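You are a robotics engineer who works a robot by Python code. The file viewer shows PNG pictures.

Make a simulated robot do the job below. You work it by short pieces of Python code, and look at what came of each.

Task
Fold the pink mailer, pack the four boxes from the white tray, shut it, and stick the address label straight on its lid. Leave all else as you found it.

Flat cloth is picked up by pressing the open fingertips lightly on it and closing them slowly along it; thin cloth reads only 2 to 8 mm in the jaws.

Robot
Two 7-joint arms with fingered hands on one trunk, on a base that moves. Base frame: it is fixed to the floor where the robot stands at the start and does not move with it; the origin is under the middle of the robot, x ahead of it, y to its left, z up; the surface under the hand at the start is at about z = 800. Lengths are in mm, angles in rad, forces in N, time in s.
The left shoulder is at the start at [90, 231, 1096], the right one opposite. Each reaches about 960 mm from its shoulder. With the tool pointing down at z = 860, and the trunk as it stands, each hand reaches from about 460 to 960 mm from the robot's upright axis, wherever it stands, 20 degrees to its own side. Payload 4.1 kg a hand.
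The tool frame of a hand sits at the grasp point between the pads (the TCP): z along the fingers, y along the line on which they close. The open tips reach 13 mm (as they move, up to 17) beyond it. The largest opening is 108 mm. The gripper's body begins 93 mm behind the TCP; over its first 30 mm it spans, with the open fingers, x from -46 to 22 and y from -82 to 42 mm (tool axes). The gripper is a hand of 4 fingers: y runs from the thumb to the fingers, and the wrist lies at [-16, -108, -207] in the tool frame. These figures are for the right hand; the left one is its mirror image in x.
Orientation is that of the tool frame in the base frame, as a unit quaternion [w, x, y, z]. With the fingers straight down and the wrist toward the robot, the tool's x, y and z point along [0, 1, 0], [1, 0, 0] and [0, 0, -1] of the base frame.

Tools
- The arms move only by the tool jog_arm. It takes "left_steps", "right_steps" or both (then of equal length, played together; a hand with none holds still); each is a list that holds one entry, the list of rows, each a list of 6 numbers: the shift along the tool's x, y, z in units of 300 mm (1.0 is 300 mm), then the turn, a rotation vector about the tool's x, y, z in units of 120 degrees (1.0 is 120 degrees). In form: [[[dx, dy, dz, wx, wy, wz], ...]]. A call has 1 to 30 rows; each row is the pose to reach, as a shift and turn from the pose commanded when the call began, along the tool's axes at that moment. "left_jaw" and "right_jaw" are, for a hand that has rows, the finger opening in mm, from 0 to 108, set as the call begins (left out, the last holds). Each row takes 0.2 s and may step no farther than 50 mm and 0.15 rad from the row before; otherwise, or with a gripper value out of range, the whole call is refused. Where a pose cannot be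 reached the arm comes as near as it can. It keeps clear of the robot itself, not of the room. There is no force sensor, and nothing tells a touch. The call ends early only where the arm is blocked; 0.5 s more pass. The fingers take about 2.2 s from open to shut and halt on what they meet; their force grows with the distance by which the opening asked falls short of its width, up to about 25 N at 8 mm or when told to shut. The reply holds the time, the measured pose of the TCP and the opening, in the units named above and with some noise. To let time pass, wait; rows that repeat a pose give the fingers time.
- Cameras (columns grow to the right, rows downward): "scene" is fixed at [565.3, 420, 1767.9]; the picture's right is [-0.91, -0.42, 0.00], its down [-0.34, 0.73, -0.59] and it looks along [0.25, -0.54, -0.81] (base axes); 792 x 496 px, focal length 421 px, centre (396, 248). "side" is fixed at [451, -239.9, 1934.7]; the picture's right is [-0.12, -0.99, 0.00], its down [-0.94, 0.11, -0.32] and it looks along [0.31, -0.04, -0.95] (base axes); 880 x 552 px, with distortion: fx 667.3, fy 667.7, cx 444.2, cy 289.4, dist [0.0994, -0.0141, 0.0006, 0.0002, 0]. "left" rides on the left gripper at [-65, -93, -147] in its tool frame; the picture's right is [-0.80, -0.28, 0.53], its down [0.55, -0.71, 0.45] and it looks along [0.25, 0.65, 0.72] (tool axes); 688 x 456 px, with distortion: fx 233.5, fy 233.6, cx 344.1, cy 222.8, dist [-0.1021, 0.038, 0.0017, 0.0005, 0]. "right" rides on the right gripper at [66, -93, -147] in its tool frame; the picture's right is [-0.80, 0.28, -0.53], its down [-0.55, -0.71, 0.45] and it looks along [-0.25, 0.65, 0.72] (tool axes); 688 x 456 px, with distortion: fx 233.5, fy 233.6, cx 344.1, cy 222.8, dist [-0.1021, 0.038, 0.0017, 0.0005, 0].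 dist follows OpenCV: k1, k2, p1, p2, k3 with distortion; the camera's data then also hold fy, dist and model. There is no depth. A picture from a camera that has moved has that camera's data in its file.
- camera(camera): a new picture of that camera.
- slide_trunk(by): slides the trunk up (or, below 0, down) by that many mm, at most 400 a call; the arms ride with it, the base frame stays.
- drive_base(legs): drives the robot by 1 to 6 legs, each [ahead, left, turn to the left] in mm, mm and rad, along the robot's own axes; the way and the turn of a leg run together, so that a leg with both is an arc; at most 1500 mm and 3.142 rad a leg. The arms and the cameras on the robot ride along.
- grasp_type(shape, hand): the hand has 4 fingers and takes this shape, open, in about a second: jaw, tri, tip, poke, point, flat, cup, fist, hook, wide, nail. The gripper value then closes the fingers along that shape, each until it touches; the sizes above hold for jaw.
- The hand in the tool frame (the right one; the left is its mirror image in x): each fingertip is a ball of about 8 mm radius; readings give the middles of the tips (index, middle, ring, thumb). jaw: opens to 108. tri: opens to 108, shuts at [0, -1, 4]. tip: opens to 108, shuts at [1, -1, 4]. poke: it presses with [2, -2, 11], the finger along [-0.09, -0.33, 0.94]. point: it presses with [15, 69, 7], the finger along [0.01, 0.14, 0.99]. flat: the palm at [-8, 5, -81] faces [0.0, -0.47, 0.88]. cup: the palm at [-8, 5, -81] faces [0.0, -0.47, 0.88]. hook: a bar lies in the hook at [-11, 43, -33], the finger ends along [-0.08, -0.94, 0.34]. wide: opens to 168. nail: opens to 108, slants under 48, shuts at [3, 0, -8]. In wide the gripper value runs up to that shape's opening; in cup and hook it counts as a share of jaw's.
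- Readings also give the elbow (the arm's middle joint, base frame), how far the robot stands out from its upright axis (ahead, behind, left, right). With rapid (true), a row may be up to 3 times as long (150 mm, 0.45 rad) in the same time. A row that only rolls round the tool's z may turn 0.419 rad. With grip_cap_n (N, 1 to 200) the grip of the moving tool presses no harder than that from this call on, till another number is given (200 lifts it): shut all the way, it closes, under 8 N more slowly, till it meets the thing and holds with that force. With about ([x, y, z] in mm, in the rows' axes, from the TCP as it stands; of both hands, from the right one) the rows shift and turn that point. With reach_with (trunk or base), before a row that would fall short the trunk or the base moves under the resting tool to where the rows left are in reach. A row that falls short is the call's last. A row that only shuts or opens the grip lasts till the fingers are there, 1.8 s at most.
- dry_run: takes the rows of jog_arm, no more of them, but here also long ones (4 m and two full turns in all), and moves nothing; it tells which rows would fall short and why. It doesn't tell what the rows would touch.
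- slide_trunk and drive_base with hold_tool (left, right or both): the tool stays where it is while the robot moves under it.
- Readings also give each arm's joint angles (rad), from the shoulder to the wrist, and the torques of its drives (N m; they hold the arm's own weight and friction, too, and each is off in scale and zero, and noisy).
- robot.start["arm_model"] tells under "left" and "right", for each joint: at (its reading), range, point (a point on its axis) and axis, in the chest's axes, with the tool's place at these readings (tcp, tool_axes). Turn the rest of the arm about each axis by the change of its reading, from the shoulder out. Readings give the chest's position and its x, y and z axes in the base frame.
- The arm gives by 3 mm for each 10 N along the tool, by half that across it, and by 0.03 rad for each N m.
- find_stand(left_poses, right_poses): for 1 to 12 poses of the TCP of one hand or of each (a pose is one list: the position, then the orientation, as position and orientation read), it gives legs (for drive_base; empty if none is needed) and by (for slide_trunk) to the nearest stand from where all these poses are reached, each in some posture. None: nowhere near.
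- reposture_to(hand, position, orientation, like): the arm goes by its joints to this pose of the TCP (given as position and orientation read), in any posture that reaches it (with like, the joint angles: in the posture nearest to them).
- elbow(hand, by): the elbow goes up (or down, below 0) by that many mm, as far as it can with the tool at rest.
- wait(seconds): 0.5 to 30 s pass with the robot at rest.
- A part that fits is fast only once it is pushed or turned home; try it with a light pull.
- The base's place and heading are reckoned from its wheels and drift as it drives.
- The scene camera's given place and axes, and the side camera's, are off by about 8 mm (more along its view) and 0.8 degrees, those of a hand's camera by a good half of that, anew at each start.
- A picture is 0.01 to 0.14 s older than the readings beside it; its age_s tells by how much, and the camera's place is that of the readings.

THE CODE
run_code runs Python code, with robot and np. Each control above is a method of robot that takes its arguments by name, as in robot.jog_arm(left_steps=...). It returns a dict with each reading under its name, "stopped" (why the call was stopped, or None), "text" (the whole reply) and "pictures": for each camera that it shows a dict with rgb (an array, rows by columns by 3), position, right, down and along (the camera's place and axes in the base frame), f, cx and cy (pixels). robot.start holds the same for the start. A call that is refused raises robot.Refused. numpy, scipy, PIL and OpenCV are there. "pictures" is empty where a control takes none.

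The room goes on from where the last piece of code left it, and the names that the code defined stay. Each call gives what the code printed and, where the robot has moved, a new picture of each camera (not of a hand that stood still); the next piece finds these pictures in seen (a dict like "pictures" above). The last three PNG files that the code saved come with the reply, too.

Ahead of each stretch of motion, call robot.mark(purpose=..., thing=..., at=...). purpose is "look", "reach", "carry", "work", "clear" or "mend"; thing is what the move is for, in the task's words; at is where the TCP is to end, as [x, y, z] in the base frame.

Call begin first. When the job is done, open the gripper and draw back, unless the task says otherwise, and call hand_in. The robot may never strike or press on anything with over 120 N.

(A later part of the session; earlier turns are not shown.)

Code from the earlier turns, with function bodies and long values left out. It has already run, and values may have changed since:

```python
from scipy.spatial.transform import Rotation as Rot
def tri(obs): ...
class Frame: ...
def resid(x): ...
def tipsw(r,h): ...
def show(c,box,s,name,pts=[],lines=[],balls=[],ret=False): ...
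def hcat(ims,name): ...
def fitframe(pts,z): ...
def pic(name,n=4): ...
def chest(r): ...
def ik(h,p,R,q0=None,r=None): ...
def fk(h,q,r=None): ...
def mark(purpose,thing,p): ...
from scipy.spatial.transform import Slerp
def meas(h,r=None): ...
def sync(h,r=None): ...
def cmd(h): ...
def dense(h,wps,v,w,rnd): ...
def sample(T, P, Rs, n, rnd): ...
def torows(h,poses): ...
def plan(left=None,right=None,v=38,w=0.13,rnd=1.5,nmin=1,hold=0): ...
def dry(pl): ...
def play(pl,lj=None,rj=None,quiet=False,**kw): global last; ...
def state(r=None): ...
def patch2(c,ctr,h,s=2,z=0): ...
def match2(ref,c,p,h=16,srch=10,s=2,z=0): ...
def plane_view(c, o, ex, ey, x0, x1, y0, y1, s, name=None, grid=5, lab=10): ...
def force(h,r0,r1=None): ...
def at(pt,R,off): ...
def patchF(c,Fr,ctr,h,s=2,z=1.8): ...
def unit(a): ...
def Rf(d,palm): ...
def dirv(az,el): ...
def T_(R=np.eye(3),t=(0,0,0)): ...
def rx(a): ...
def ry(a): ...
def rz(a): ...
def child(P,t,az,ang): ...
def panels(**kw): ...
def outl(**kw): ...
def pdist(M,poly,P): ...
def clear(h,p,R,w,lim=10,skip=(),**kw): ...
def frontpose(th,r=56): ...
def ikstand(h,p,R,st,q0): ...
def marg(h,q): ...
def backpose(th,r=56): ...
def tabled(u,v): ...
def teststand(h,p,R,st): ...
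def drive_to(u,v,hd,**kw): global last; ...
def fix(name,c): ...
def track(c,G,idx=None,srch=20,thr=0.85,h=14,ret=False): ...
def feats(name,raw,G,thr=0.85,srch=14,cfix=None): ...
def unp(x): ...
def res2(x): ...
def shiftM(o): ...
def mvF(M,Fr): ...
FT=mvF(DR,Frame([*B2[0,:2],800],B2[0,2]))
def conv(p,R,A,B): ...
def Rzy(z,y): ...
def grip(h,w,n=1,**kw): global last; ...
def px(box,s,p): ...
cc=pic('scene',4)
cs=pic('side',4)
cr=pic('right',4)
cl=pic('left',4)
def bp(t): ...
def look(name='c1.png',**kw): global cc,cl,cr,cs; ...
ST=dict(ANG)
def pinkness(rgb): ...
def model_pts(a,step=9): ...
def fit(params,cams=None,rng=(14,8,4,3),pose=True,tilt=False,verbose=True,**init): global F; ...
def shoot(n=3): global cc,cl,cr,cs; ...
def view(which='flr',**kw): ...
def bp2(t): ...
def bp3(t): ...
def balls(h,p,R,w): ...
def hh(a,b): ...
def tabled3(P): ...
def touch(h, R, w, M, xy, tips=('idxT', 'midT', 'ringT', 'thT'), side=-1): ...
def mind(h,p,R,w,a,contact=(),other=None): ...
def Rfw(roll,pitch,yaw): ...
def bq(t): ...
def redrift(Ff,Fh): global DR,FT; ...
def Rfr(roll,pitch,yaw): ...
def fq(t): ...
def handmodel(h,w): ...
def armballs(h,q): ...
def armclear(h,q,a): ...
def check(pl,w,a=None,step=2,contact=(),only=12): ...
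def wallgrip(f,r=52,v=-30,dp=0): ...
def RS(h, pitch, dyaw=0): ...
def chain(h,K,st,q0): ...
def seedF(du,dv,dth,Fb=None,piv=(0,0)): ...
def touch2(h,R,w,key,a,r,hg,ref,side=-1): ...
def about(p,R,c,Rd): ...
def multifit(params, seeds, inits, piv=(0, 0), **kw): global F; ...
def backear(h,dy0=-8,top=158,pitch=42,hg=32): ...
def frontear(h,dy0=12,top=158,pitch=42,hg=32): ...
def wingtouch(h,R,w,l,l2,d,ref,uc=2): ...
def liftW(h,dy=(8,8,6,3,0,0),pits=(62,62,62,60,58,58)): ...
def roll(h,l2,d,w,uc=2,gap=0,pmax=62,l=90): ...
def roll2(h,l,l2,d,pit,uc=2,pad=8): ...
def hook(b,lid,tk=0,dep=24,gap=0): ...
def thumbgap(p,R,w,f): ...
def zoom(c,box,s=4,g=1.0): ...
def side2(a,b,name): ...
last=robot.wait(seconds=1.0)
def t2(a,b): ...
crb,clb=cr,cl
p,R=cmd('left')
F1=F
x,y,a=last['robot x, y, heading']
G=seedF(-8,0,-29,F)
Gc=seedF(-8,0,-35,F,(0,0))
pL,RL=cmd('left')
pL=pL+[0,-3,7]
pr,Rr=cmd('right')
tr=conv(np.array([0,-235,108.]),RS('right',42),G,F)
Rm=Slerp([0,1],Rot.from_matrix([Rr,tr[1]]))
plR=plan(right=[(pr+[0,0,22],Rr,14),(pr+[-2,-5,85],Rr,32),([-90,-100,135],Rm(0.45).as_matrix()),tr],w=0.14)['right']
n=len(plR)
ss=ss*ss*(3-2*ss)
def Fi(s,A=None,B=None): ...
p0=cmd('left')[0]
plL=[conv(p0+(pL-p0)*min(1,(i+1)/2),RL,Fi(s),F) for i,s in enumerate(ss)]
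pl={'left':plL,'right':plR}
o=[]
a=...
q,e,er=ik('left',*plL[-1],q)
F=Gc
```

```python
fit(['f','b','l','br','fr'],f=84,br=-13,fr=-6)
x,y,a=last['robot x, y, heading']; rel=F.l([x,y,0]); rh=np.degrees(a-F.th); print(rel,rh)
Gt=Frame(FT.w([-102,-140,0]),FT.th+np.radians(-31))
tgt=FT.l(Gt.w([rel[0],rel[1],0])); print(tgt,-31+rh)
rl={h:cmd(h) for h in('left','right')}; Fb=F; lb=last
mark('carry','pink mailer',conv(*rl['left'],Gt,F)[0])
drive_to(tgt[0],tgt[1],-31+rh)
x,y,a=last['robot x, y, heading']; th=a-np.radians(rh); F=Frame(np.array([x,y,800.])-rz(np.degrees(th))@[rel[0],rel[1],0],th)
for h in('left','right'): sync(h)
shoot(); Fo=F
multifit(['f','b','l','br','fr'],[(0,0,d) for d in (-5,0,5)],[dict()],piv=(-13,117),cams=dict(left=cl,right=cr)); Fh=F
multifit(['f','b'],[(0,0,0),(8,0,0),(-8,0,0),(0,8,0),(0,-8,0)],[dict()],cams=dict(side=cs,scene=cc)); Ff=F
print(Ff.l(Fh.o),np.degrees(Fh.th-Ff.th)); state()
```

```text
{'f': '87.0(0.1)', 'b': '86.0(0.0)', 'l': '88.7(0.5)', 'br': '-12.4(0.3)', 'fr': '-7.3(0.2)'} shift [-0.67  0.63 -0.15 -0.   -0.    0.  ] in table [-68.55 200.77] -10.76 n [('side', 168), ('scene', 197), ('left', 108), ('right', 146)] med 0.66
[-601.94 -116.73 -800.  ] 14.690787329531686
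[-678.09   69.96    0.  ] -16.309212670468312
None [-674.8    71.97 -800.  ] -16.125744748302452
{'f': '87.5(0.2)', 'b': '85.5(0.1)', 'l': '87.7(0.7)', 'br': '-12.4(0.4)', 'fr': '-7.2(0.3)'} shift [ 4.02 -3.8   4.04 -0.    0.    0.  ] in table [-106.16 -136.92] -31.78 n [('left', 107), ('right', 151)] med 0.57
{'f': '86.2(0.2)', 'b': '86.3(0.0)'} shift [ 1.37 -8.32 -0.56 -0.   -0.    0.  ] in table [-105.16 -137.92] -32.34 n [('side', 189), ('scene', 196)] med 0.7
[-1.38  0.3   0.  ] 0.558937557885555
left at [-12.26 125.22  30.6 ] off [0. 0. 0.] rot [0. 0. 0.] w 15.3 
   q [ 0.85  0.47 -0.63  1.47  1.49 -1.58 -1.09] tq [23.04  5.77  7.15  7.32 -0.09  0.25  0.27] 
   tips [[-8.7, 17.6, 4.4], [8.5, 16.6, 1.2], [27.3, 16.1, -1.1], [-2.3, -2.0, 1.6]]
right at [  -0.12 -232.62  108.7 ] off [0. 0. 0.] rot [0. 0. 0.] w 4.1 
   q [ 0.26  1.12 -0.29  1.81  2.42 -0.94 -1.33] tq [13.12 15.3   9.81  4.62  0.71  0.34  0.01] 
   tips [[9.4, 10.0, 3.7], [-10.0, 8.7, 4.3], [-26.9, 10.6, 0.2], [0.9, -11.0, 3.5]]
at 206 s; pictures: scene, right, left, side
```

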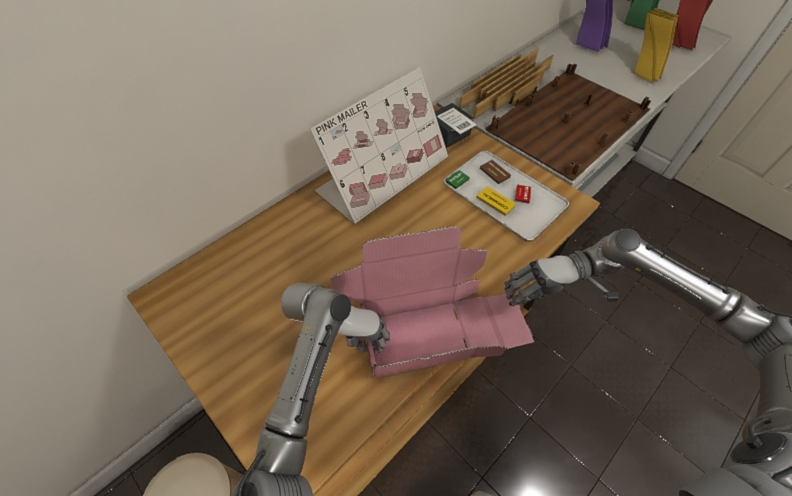

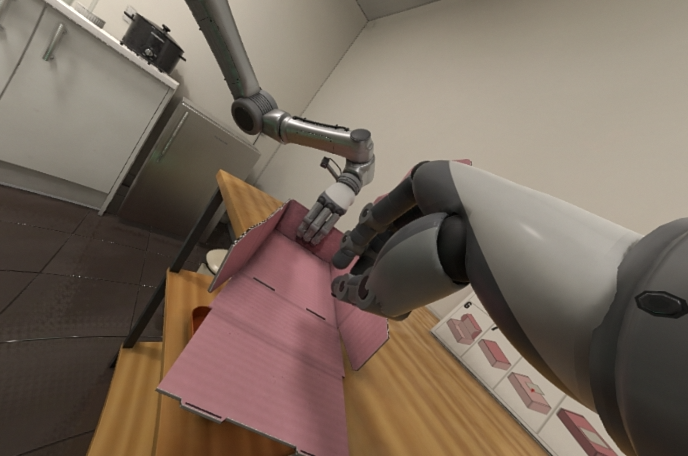

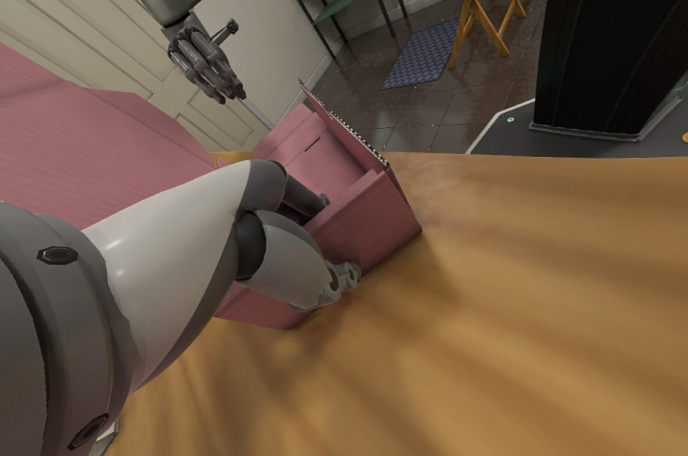

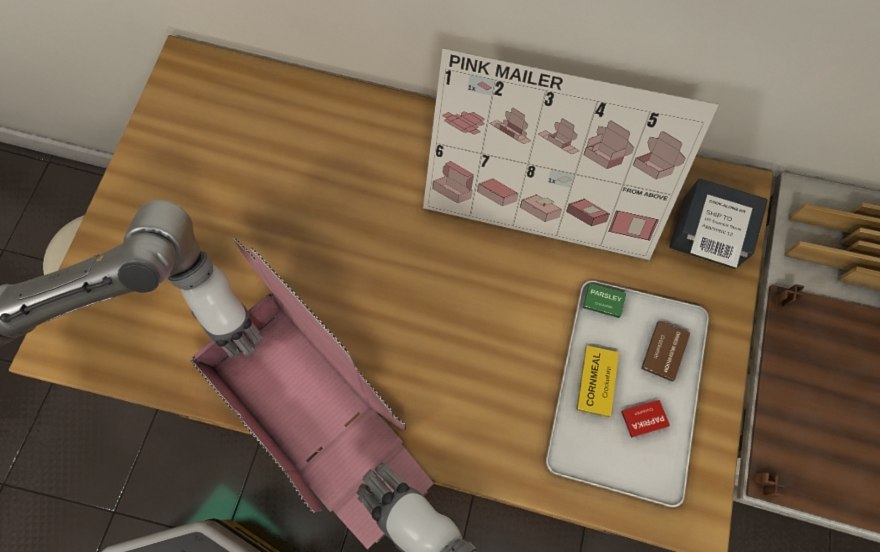

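```python
redrift(Ff,Frame(Fh.o,Ff.th)); F=Frame(Fh.o,Ff.th)
p,R=cmd('left')
mark('clear','pink mailer left side wall',p+[0,-4,10])
play({'left':[(p+[0,-1,0],R),(p+[0,-3,0],R),(p+[0,-5,2],R),(p+[0,-6,8],R)]},lj=60,quiet=True)
shoot(); fit(['f','b','l','l2','br','fr']); state(); view()
```

```text
{'f': '87.1(0.1)', 'b': '86.0(0.0)', 'l': '90.5(0.5)', 'l2': '179.3(0.5)', 'br': '-12.5(0.3)', 'fr': '-7.1(0.2)'} shift [-0.75 -2.51  0.4  -0.   -0.   -0.  ] in table [-107.14 -139.64] -31.94 n [('side', 187), ('scene', 184), ('left', 109), ('right', 153)] med 0.7
left at [ -9.29 122.13  38.2 ] off [ 0.    0.64 -0.4 ] rot [ 0.15 -0.06 -0.  ] w 50.6 
   q [ 0.86  0.47 -0.63  1.48  1.49 -1.58 -1.06] tq [23.09  5.49  7.16  6.94  0.03  0.2   0.21] 
   tips [[-8.8, 37.3, 4.3], [9.7, 36.7, 3.8], [28.1, 33.4, 0.1], [2.1, -30.4, 2.4]]
right at [   0.62 -230.82  108.5 ] off [ 0.2 -0.4 -0.2] rot [0. 0. 0.] w 4.1 
   q [ 0.26  1.12 -0.29  1.81  2.42 -0.94 -1.33] tq [13.38 14.71 10.1   4.89  0.65  0.41  0.07] 
   tips [[9.4, 10.0, 3.7], [-10.0, 8.7, 4.3], [-26.9, 10.6, 0.2], [0.9, -11.0, 3.5]]
at 208 s; pictures: scene, left, side, c1.png, c2.png, c3.png
```

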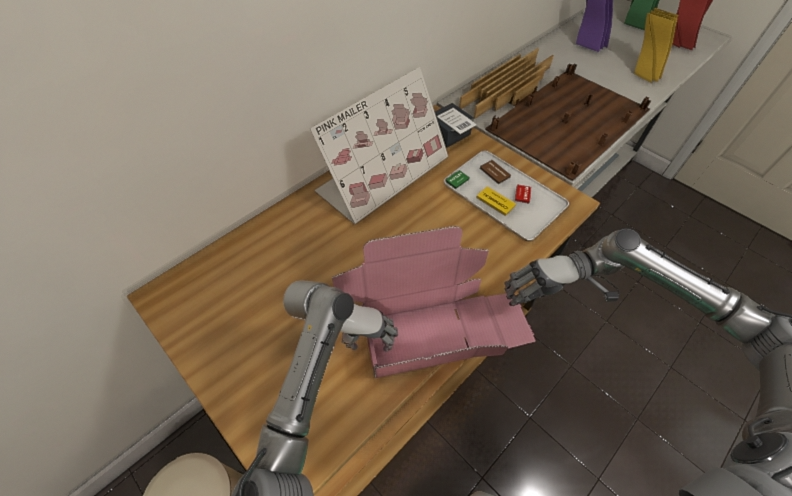

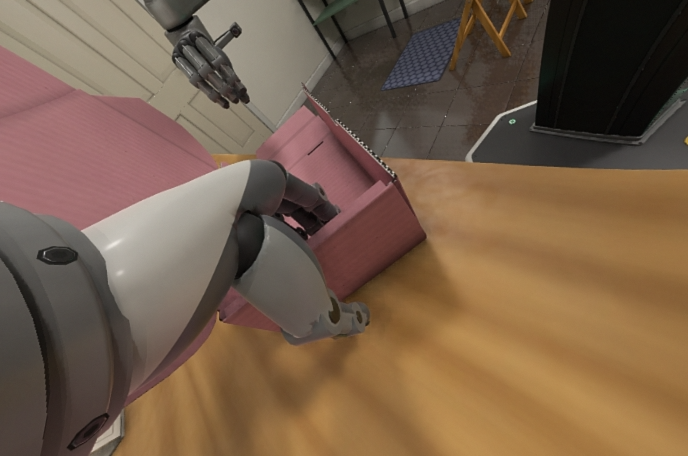

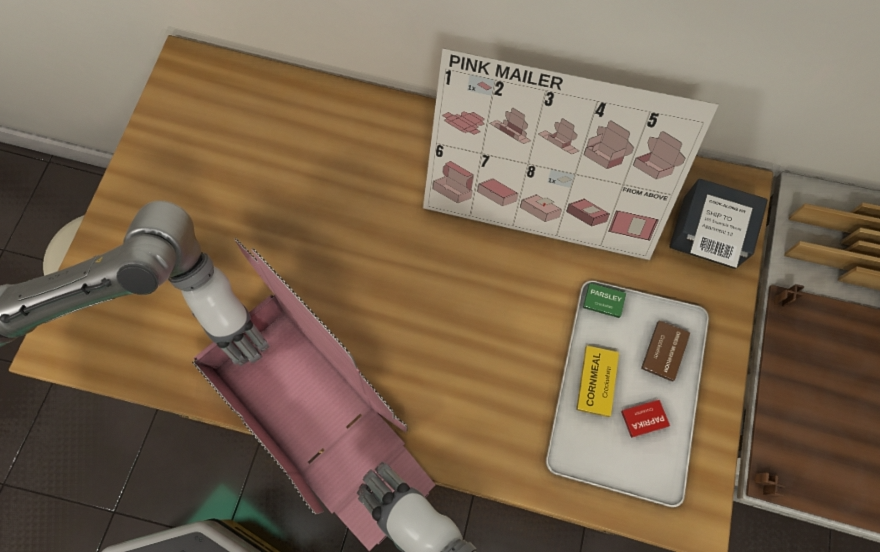

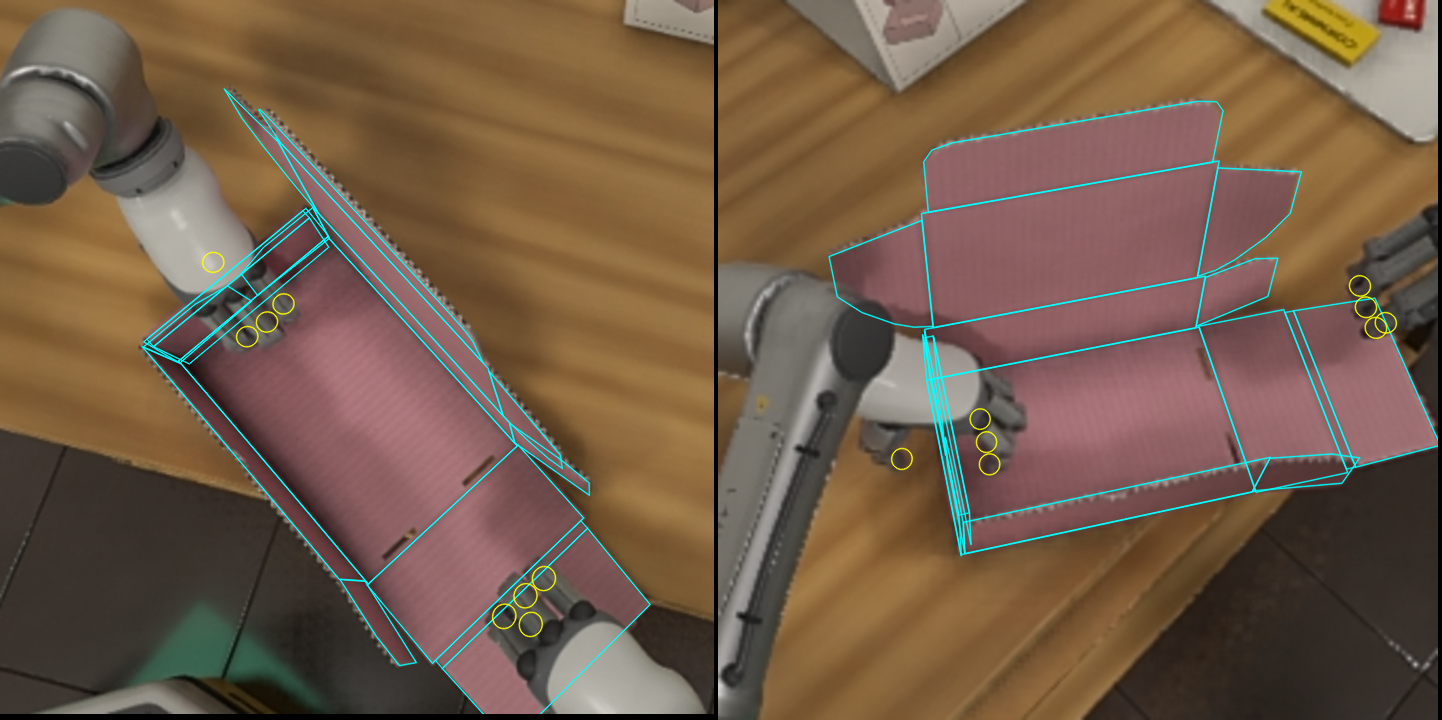

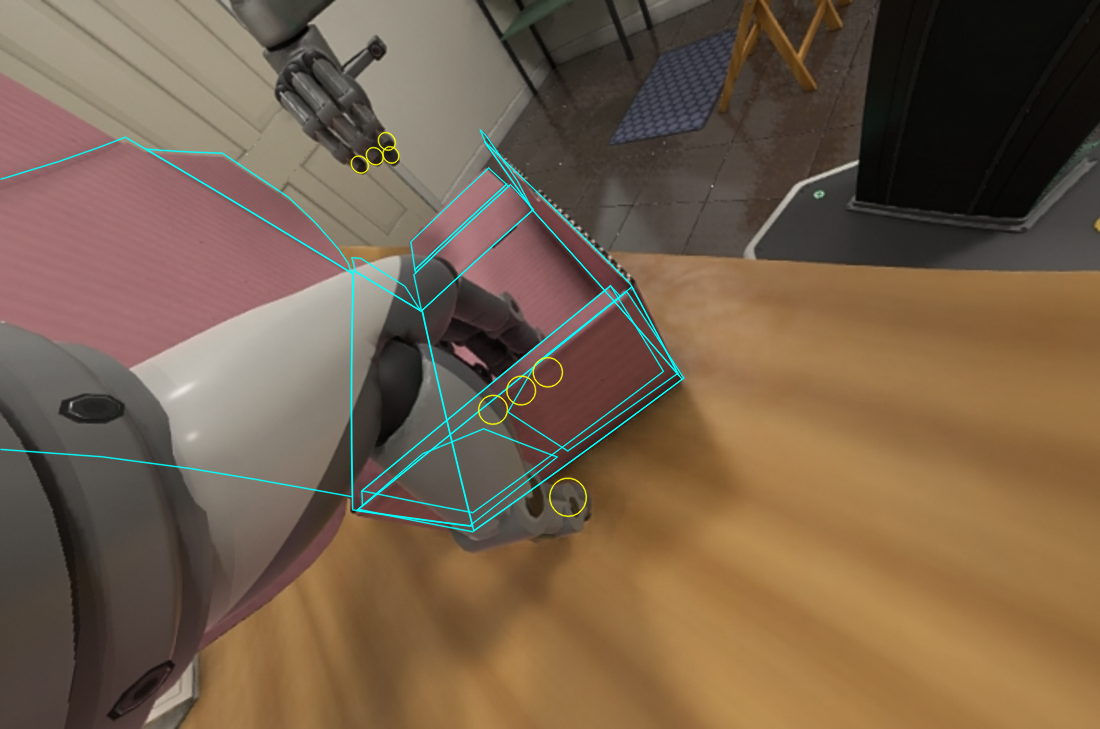

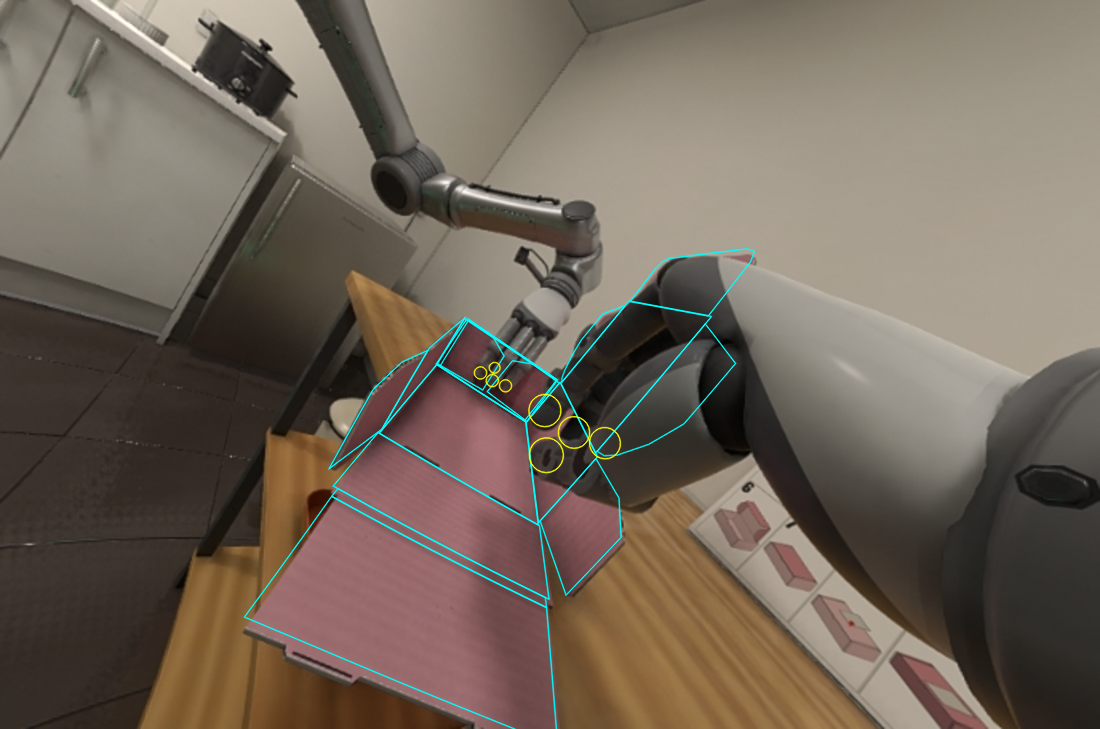

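```python
def earW(h,which,top=158,pitch=42,hg=32):
    k=which+h[0]; W=[]; b0=ST[which]
    for al in (-24,-8,15,40,62,79,100,120,140,top):
        b=np.interp(al,[-10,20,70,100,160],[b0,89,89,b0,min(b0,83)]); a=dict(ST,**{which:b,k:al})
        if which=='b':
            R=RS(h,pitch,np.interp(al,[80,160],[-8,12])); r1,r2='idxT','ringT'; rr=np.interp(al,[80,120,160],[28,48,56])
        else:
            R=RS(h,pitch,np.interp(al,[79,160],[12,-8])); r1,r2='ringT','idxT'; rr=np.interp(al,[80,100,120,140,160],[26,29,38,51,56])
        if al<80: p=touch2(h,R,4,k,a,np.interp(al,[0,62,80],[52,56,60]),hg+np.interp(al,[-10,40],[5,0]),r1)
        else: p=touch2(h,R,4,k,a,rr,hg-3,r2)
        W.append((p,R,a))
    return W
W=earW('right','b'); q=np.array(last['right_joint angles'])
for p,R,a in W:
    q,e,er=ik('right',p,R,q); print(p.round(),round(marg('right',q),2),round(e),clear('right',p,R,4,lim=12,**a))
RL=RS('left',0); ph=np.array([-10,48,5.5])
pl=plan(left=[([-9,116,98],RL,30),([-10,80,112],RL),([-10,50,92],RL),([-10,48,22],RL,30),(ph,RL,8)],right=[([60,-238,70],RS('right',42,-4)),([106,-231,40],W[0][1])],rnd=1.2)
check({h:v[:-3] for h,v in pl.items()},{'left':60,'right':4},step=1,only=12)
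r=dry(pl)
```

```text
[ 123. -168.   32.] 0.5 0 ['idx2-br -0o']
[ 107. -176.   33.] 0.52 0 ['idx2-br -0o']
[  82. -179.   32.] 0.55 0 ['idxT-br -0o']
[  59. -173.   30.] 0.59 0 ['idxT-br 0o', 'thT-r 10i']
[  42. -160.   30.] 0.63 0 ['idxT-br 0o', 'ring1-dr 8i', 'thT-r 10i']
[  30. -146.   31.] 0.66 0 ['mid2-br -0o', 'ring1-dr 5i', 'thT-r 11i']
[  12. -128.   26.] 0.79 0 ['thT-base 12i', 'ringT-br 0o', 'thT-r 6i', 'thT-table 8']
[   4. -107.   27.] 0.81 0 ['thT-base 7i', 'ringT-br 0o', 'thT-r 9i', 'thT-table 9']
[ 10. -87.  27.] 0.77 0 ['thT-base 8i', 'ringT-br 0o', 'thT-table 10']
[ 22. -71.  27.] 0.75 0 ['thT-base 7i', 'ringT-br 0o', 'thT-table 9']
l 3 [-10.  73. 105.] (11.3, 'thT-ls') 
l 4 [-10.  52.  85.] (9.4, 'thT-li') 
l 5 [-10.  49.  57.] (11.0, 'th2-li') 
l 6 [-10.  48.  30.] (10.5, 'th2-li') 
rows 10 every row is in reach
left fingertips at the last pose, as now bent (base frame): [[681.0, 31.0, 801.0], [692.0, 16.0, 801.0], [706.0, 4.0, 805.0], [749.0, 68.0, 803.0]]
right fingertips at the last pose, as now bent (base frame): [[567.0, -199.0, 845.0], [580.0, -213.0, 844.0], [591.0, -226.0, 849.0], [561.0, -216.0, 832.0]]
at 208 s; pictures: scene, side
```

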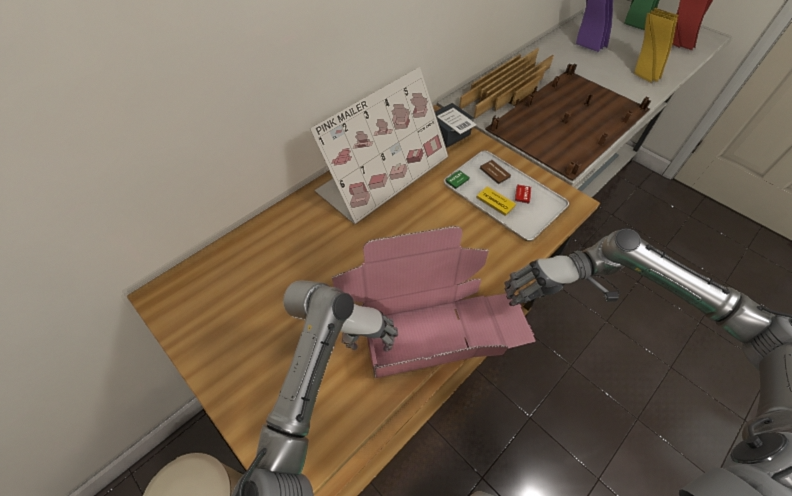

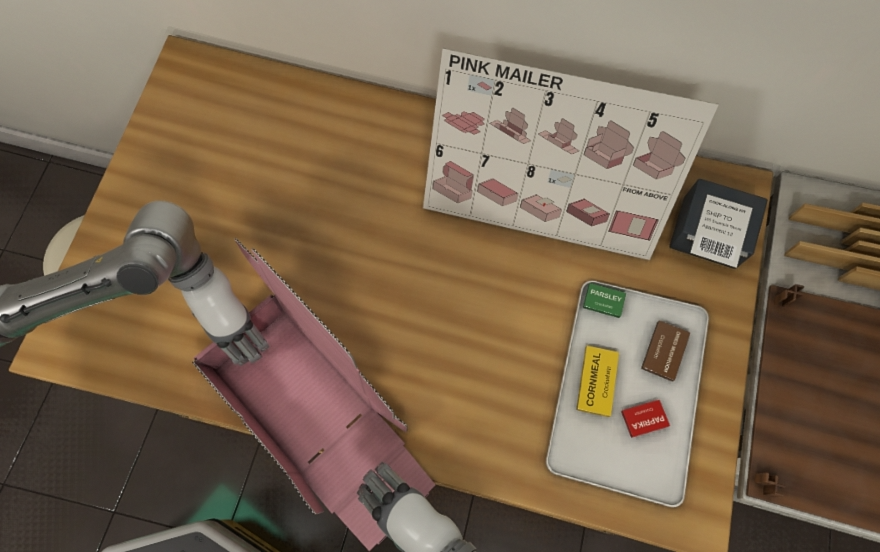

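```python
mark('reach','pink mailer floor',ph)
play(pl,quiet=True)
shoot(); fit(['f','b','br','fr']); state()
W=earW('right','b',hg=34)
for i in (4,5): W[i]=(W[i][0]+[-2,-1,-2],RS('right',42,-4),W[i][2])
R_=W[0][1]; Rf_=RS('right',42,12)
wp=[(W[0][0]+[6,-36,2],R_),(*W[0][:2],25)]+[(p,R,17) for p,R,a in W[1:]]
pl=plan(right=wp,rnd=1.0,hold=1)
check({'right':pl['right'][:3]},{'left':60,'right':4},step=1,only=12)
r=dry(pl)
if 'short' not in r['text']:
    mark('work','pink mailer back right ear',W[-1][0])
    play(pl,quiet=True)
    shoot(); multifit(['f','b','br'],[(0,0,0)],[dict(b=84,br=e_) for e_ in (148,158)]); state(); view()
```

```text
{'f': '86.8(0.1)', 'b': '86.0(0.0)', 'br': '-12.7(0.2)', 'fr': '-6.9(0.2)'} shift [ 0.11 -0.28 -0.14 -0.    0.   -0.01] in table [-107.2  -139.93] -32.08 n [('side', 194), ('scene', 182), ('left', 101), ('right', 220)] med 0.71
left at [-8.63 46.55 15.6 ] off [ 1.59 -1.71 10.1 ] rot [-0.51 -0.26 -0.14] w 59.7 
   q [ 0.83  0.37 -0.7   1.53  1.36 -1.45 -0.89] tq [ 9.4   3.54 -0.86  1.45 -0.99 -0.99  0.14] 
   tips [[-9.2, 36.8, 5.8], [9.7, 36.7, 3.8], [28.0, 39.9, 0.6], [3.7, -39.1, 3.1]]
right at [ 107.66 -230.19   40.9 ] off [1.2  0.27 0.9 ] rot [ 0.17 -0.27 -0.16] w 4.1 
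   q [ 0.6   0.84 -0.37  1.1   2.32 -1.38 -1.55] tq [19.21 13.99  7.69  6.22  0.85  0.18  0.09] 
   tips [[9.4, 10.0, 3.7], [-10.0, 8.7, 4.3], [-26.9, 10.6, 0.2], [0.9, -11.0, 3.5]]
r 1 [ 125. -190.   35.] (10.6, 'idx2-br') 
r 2 [ 119. -172.   34.] (6.9, 'idx2-br') 
rows 16 every row is in reach
right fingertips at the last pose, as now bent (base frame): [[649.0, -37.0, 833.0], [656.0, -54.0, 833.0], [663.0, -70.0, 837.0], [638.0, -51.0, 820.0]]
{'f': '86.6(0.1)', 'b': '87.2(0.0)', 'br': '161.1(0.4)'} shift [ 0.16  1.18  0.1  -0.    0.   -0.  ] in table [-106.44 -139.02] -31.98 n [('side', 170), ('scene', 145), ('left', 88), ('right', 143)] med 0.73
left at [-8.61 45.69 15.6 ] off [ 1.69 -1.41 10.1 ] rot [-0.05 -0.41 -0.03] w 60.5 
   q [ 0.83  0.37 -0.7   1.53  1.35 -1.45 -0.89] tq [10.27  2.64 -0.32  1.67 -0.72 -0.49  0.11] 
   tips [[-8.9, 38.2, 4.0], [10.2, 36.8, 4.2], [28.0, 39.9, 0.6], [3.9, -38.1, 3.3]]
right at [ 22.13 -71.67  29.3 ] off [0.57 0.06 0.71] rot [-0.05 -0.14 -0.2 ] w 3.7 
   q [ 0.45  0.9  -0.72  1.87  1.95 -0.34 -1.01] tq [15.52  9.56 10.02  6.12 -0.23  0.87  0.08] 
   tips [[9.1, 8.7, 3.8], [-8.8, 9.8, 4.7], [-27.9, 10.5, 0.0], [0.9, -11.0, 3.5]]
at 215 s; pictures: scene, right, left, side, c1.png, c2.png, c3.png
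```

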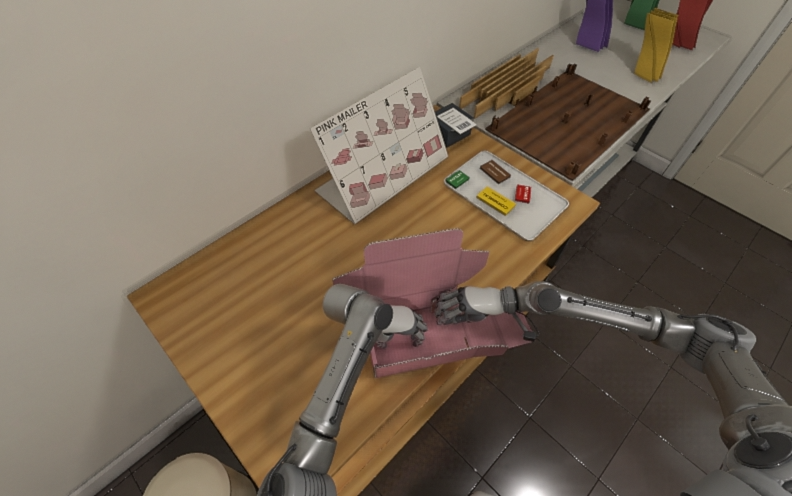

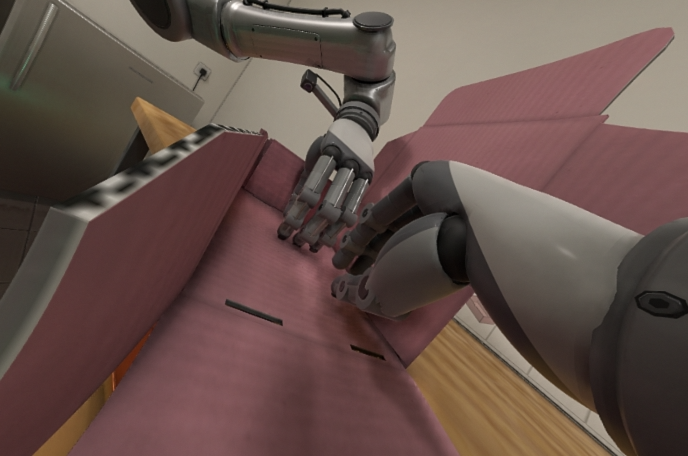

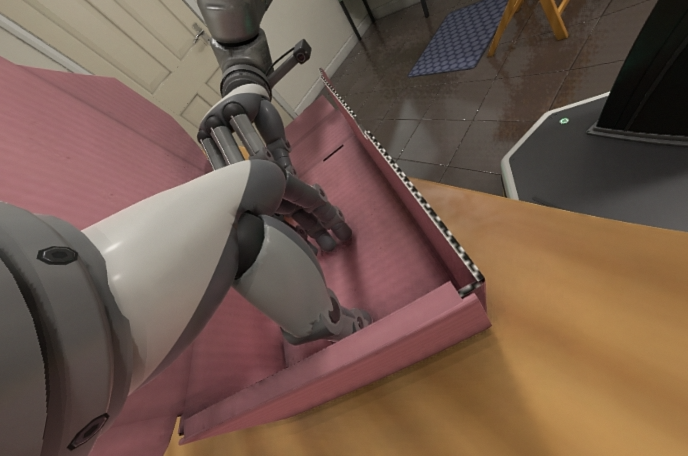

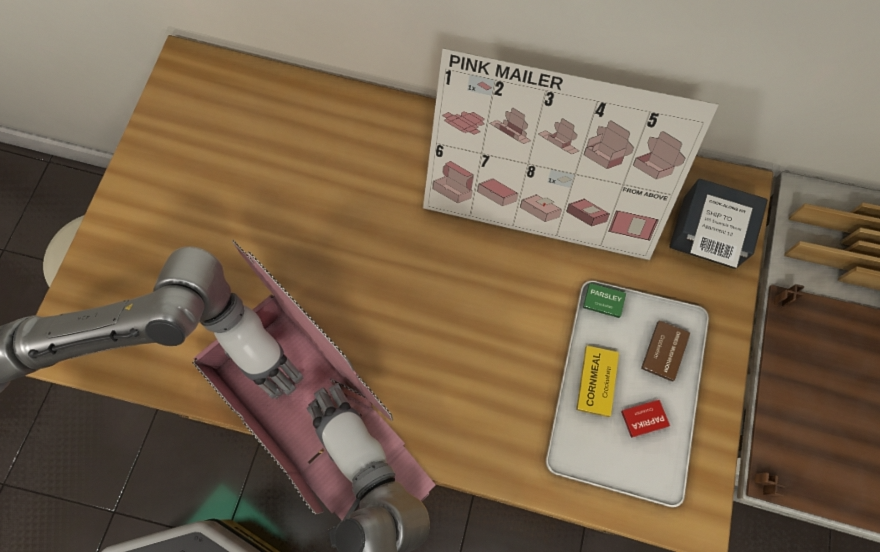

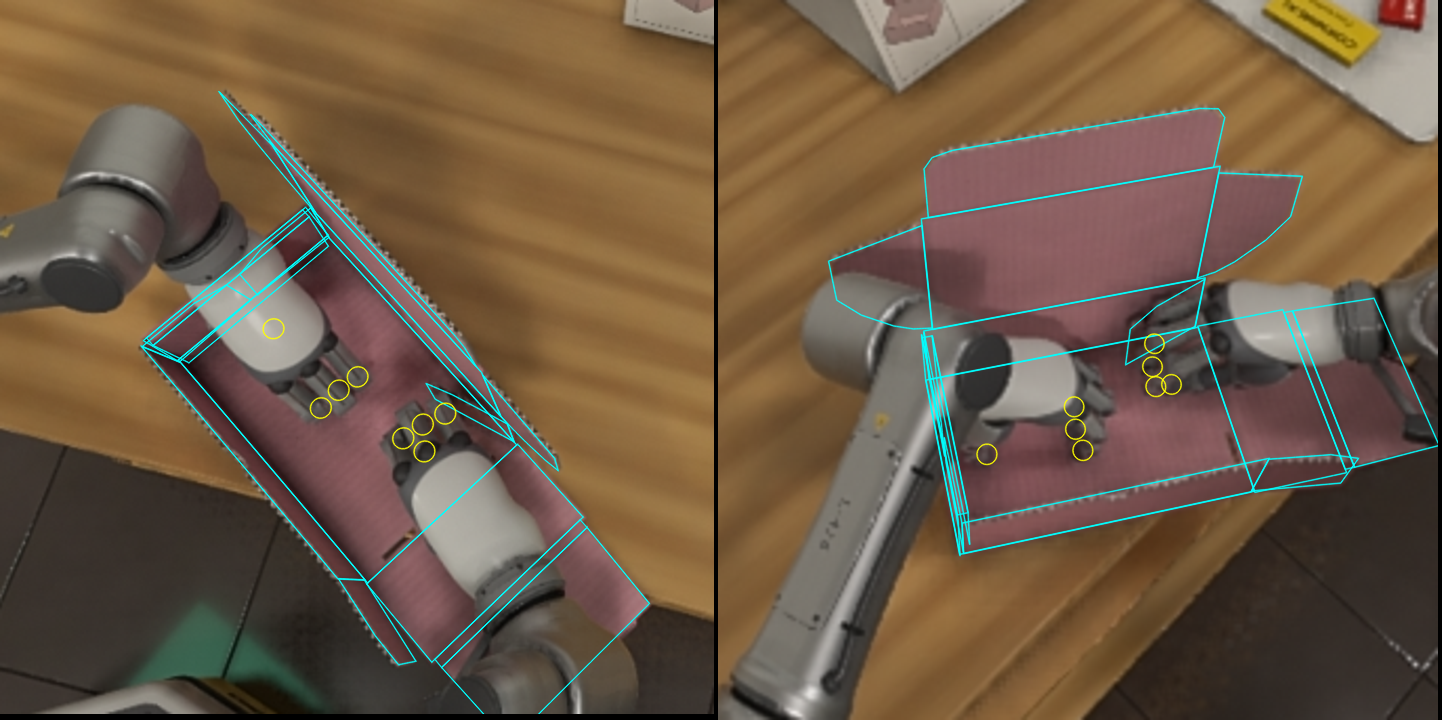

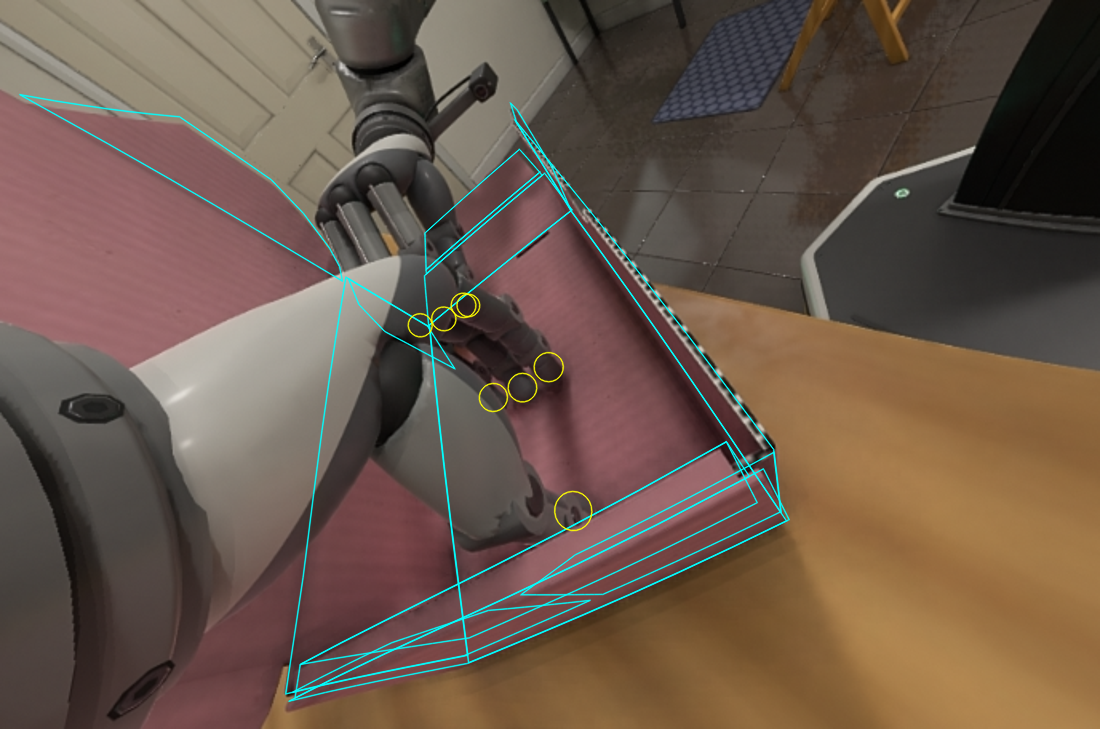

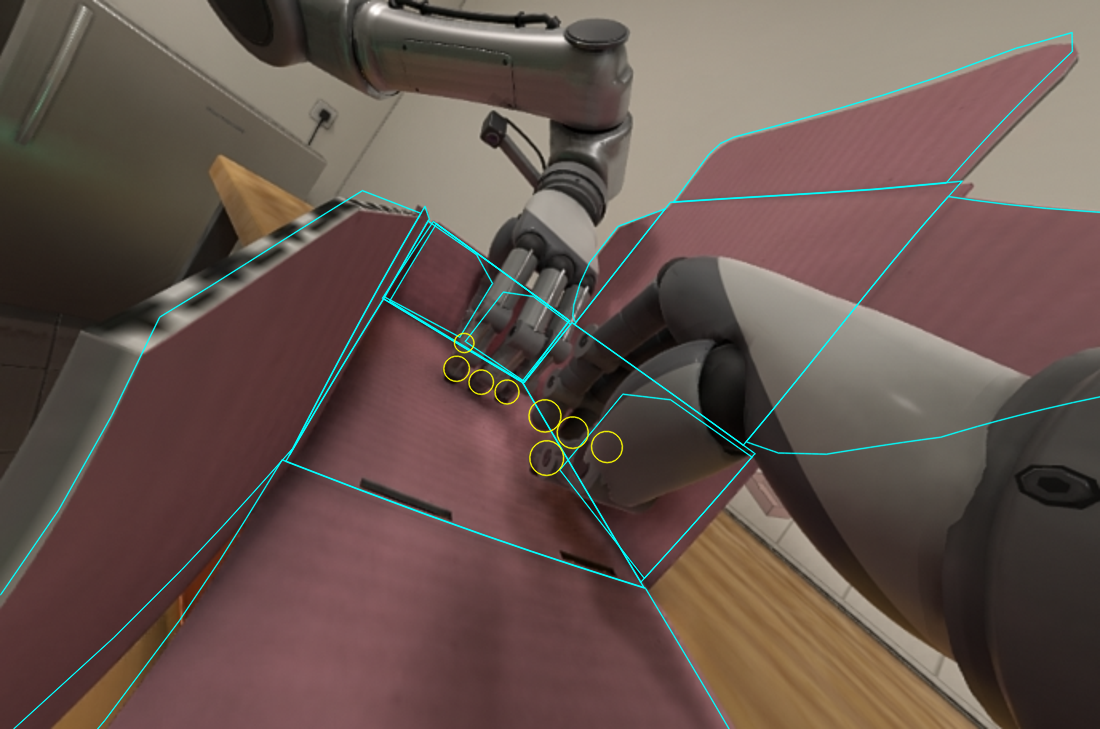

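```python
Wb=W; ST['br']=88
pl=plan(right=[(Wb[8][0],Wb[8][1],18),(Wb[7][0],Wb[8][1],20),(Wb[6][0]+[2,0,2],RS('right',42,4),22),([12,-162,34],RS('right',42,4),25),([-25,-208,38],RS('right',42,8)),([-105,-232,38],Rf_)],rnd=1.0)
print([clear('right',p,R,4,lim=8,skip=('br','r','base'),**ST) for p,R in pl['right']])
r=dry(pl)
if 'short' not in r['text']:
    mark('reach','pink mailer front right ear',[-105,-232,38])
    play(pl,quiet=True)
    shoot(); multifit(['f','b','br','fr'],[(0,0,0)],[dict(br=e_) for e_ in (80,90,100)])
    W=earW('right','f',hg=34,top=156)
    for p,R,a in W: print(p.round(),clear('right',p,R,4,lim=8,**a))
    view()
```

```text
[[], [], [], [], [], [], [], [], [], []]
rows 10 every row is in reach
right fingertips at the last pose, as now bent (base frame): [[444.0, -32.0, 842.0], [453.0, -48.0, 842.0], [459.0, -66.0, 846.0], [433.0, -46.0, 829.0]]
{'f': '86.6(0.1)', 'b': '87.3(0.0)', 'br': '86.5(0.4)', 'fr': '-7.4(0.3)'} shift [ 0.23 -1.17  0.06 -0.    0.   -0.  ] in table [-106.86 -140.13] -31.92 n [('side', 186), ('scene', 168), ('left', 110), ('right', 130)] med 0.75
[-139. -161.   31.] ['ring2-fr 0o']
[-126. -168.   32.] ['ring2-fr 0o']
[-101. -172.   31.] ['ring2-fr 0o']
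[ -77. -166.   29.] ['ringT-fr 0o']
[ -60. -153.   29.] ['ringT-fr -0o']
[ -50. -143.   30.] ['mid2-fr 0o']
[ -40. -132.   30.] ['idxT-fr 0o']
[ -33. -116.   31.] ['idxT-fr -0o', 'ring2-br 4i']
[-30. -93.  32.] ['idxT-fr 0o']
[-39. -79.  32.] ['idxT-fr 0o']
at 218 s; pictures: scene, right, side, c1.png, c2.png, c3.png
```

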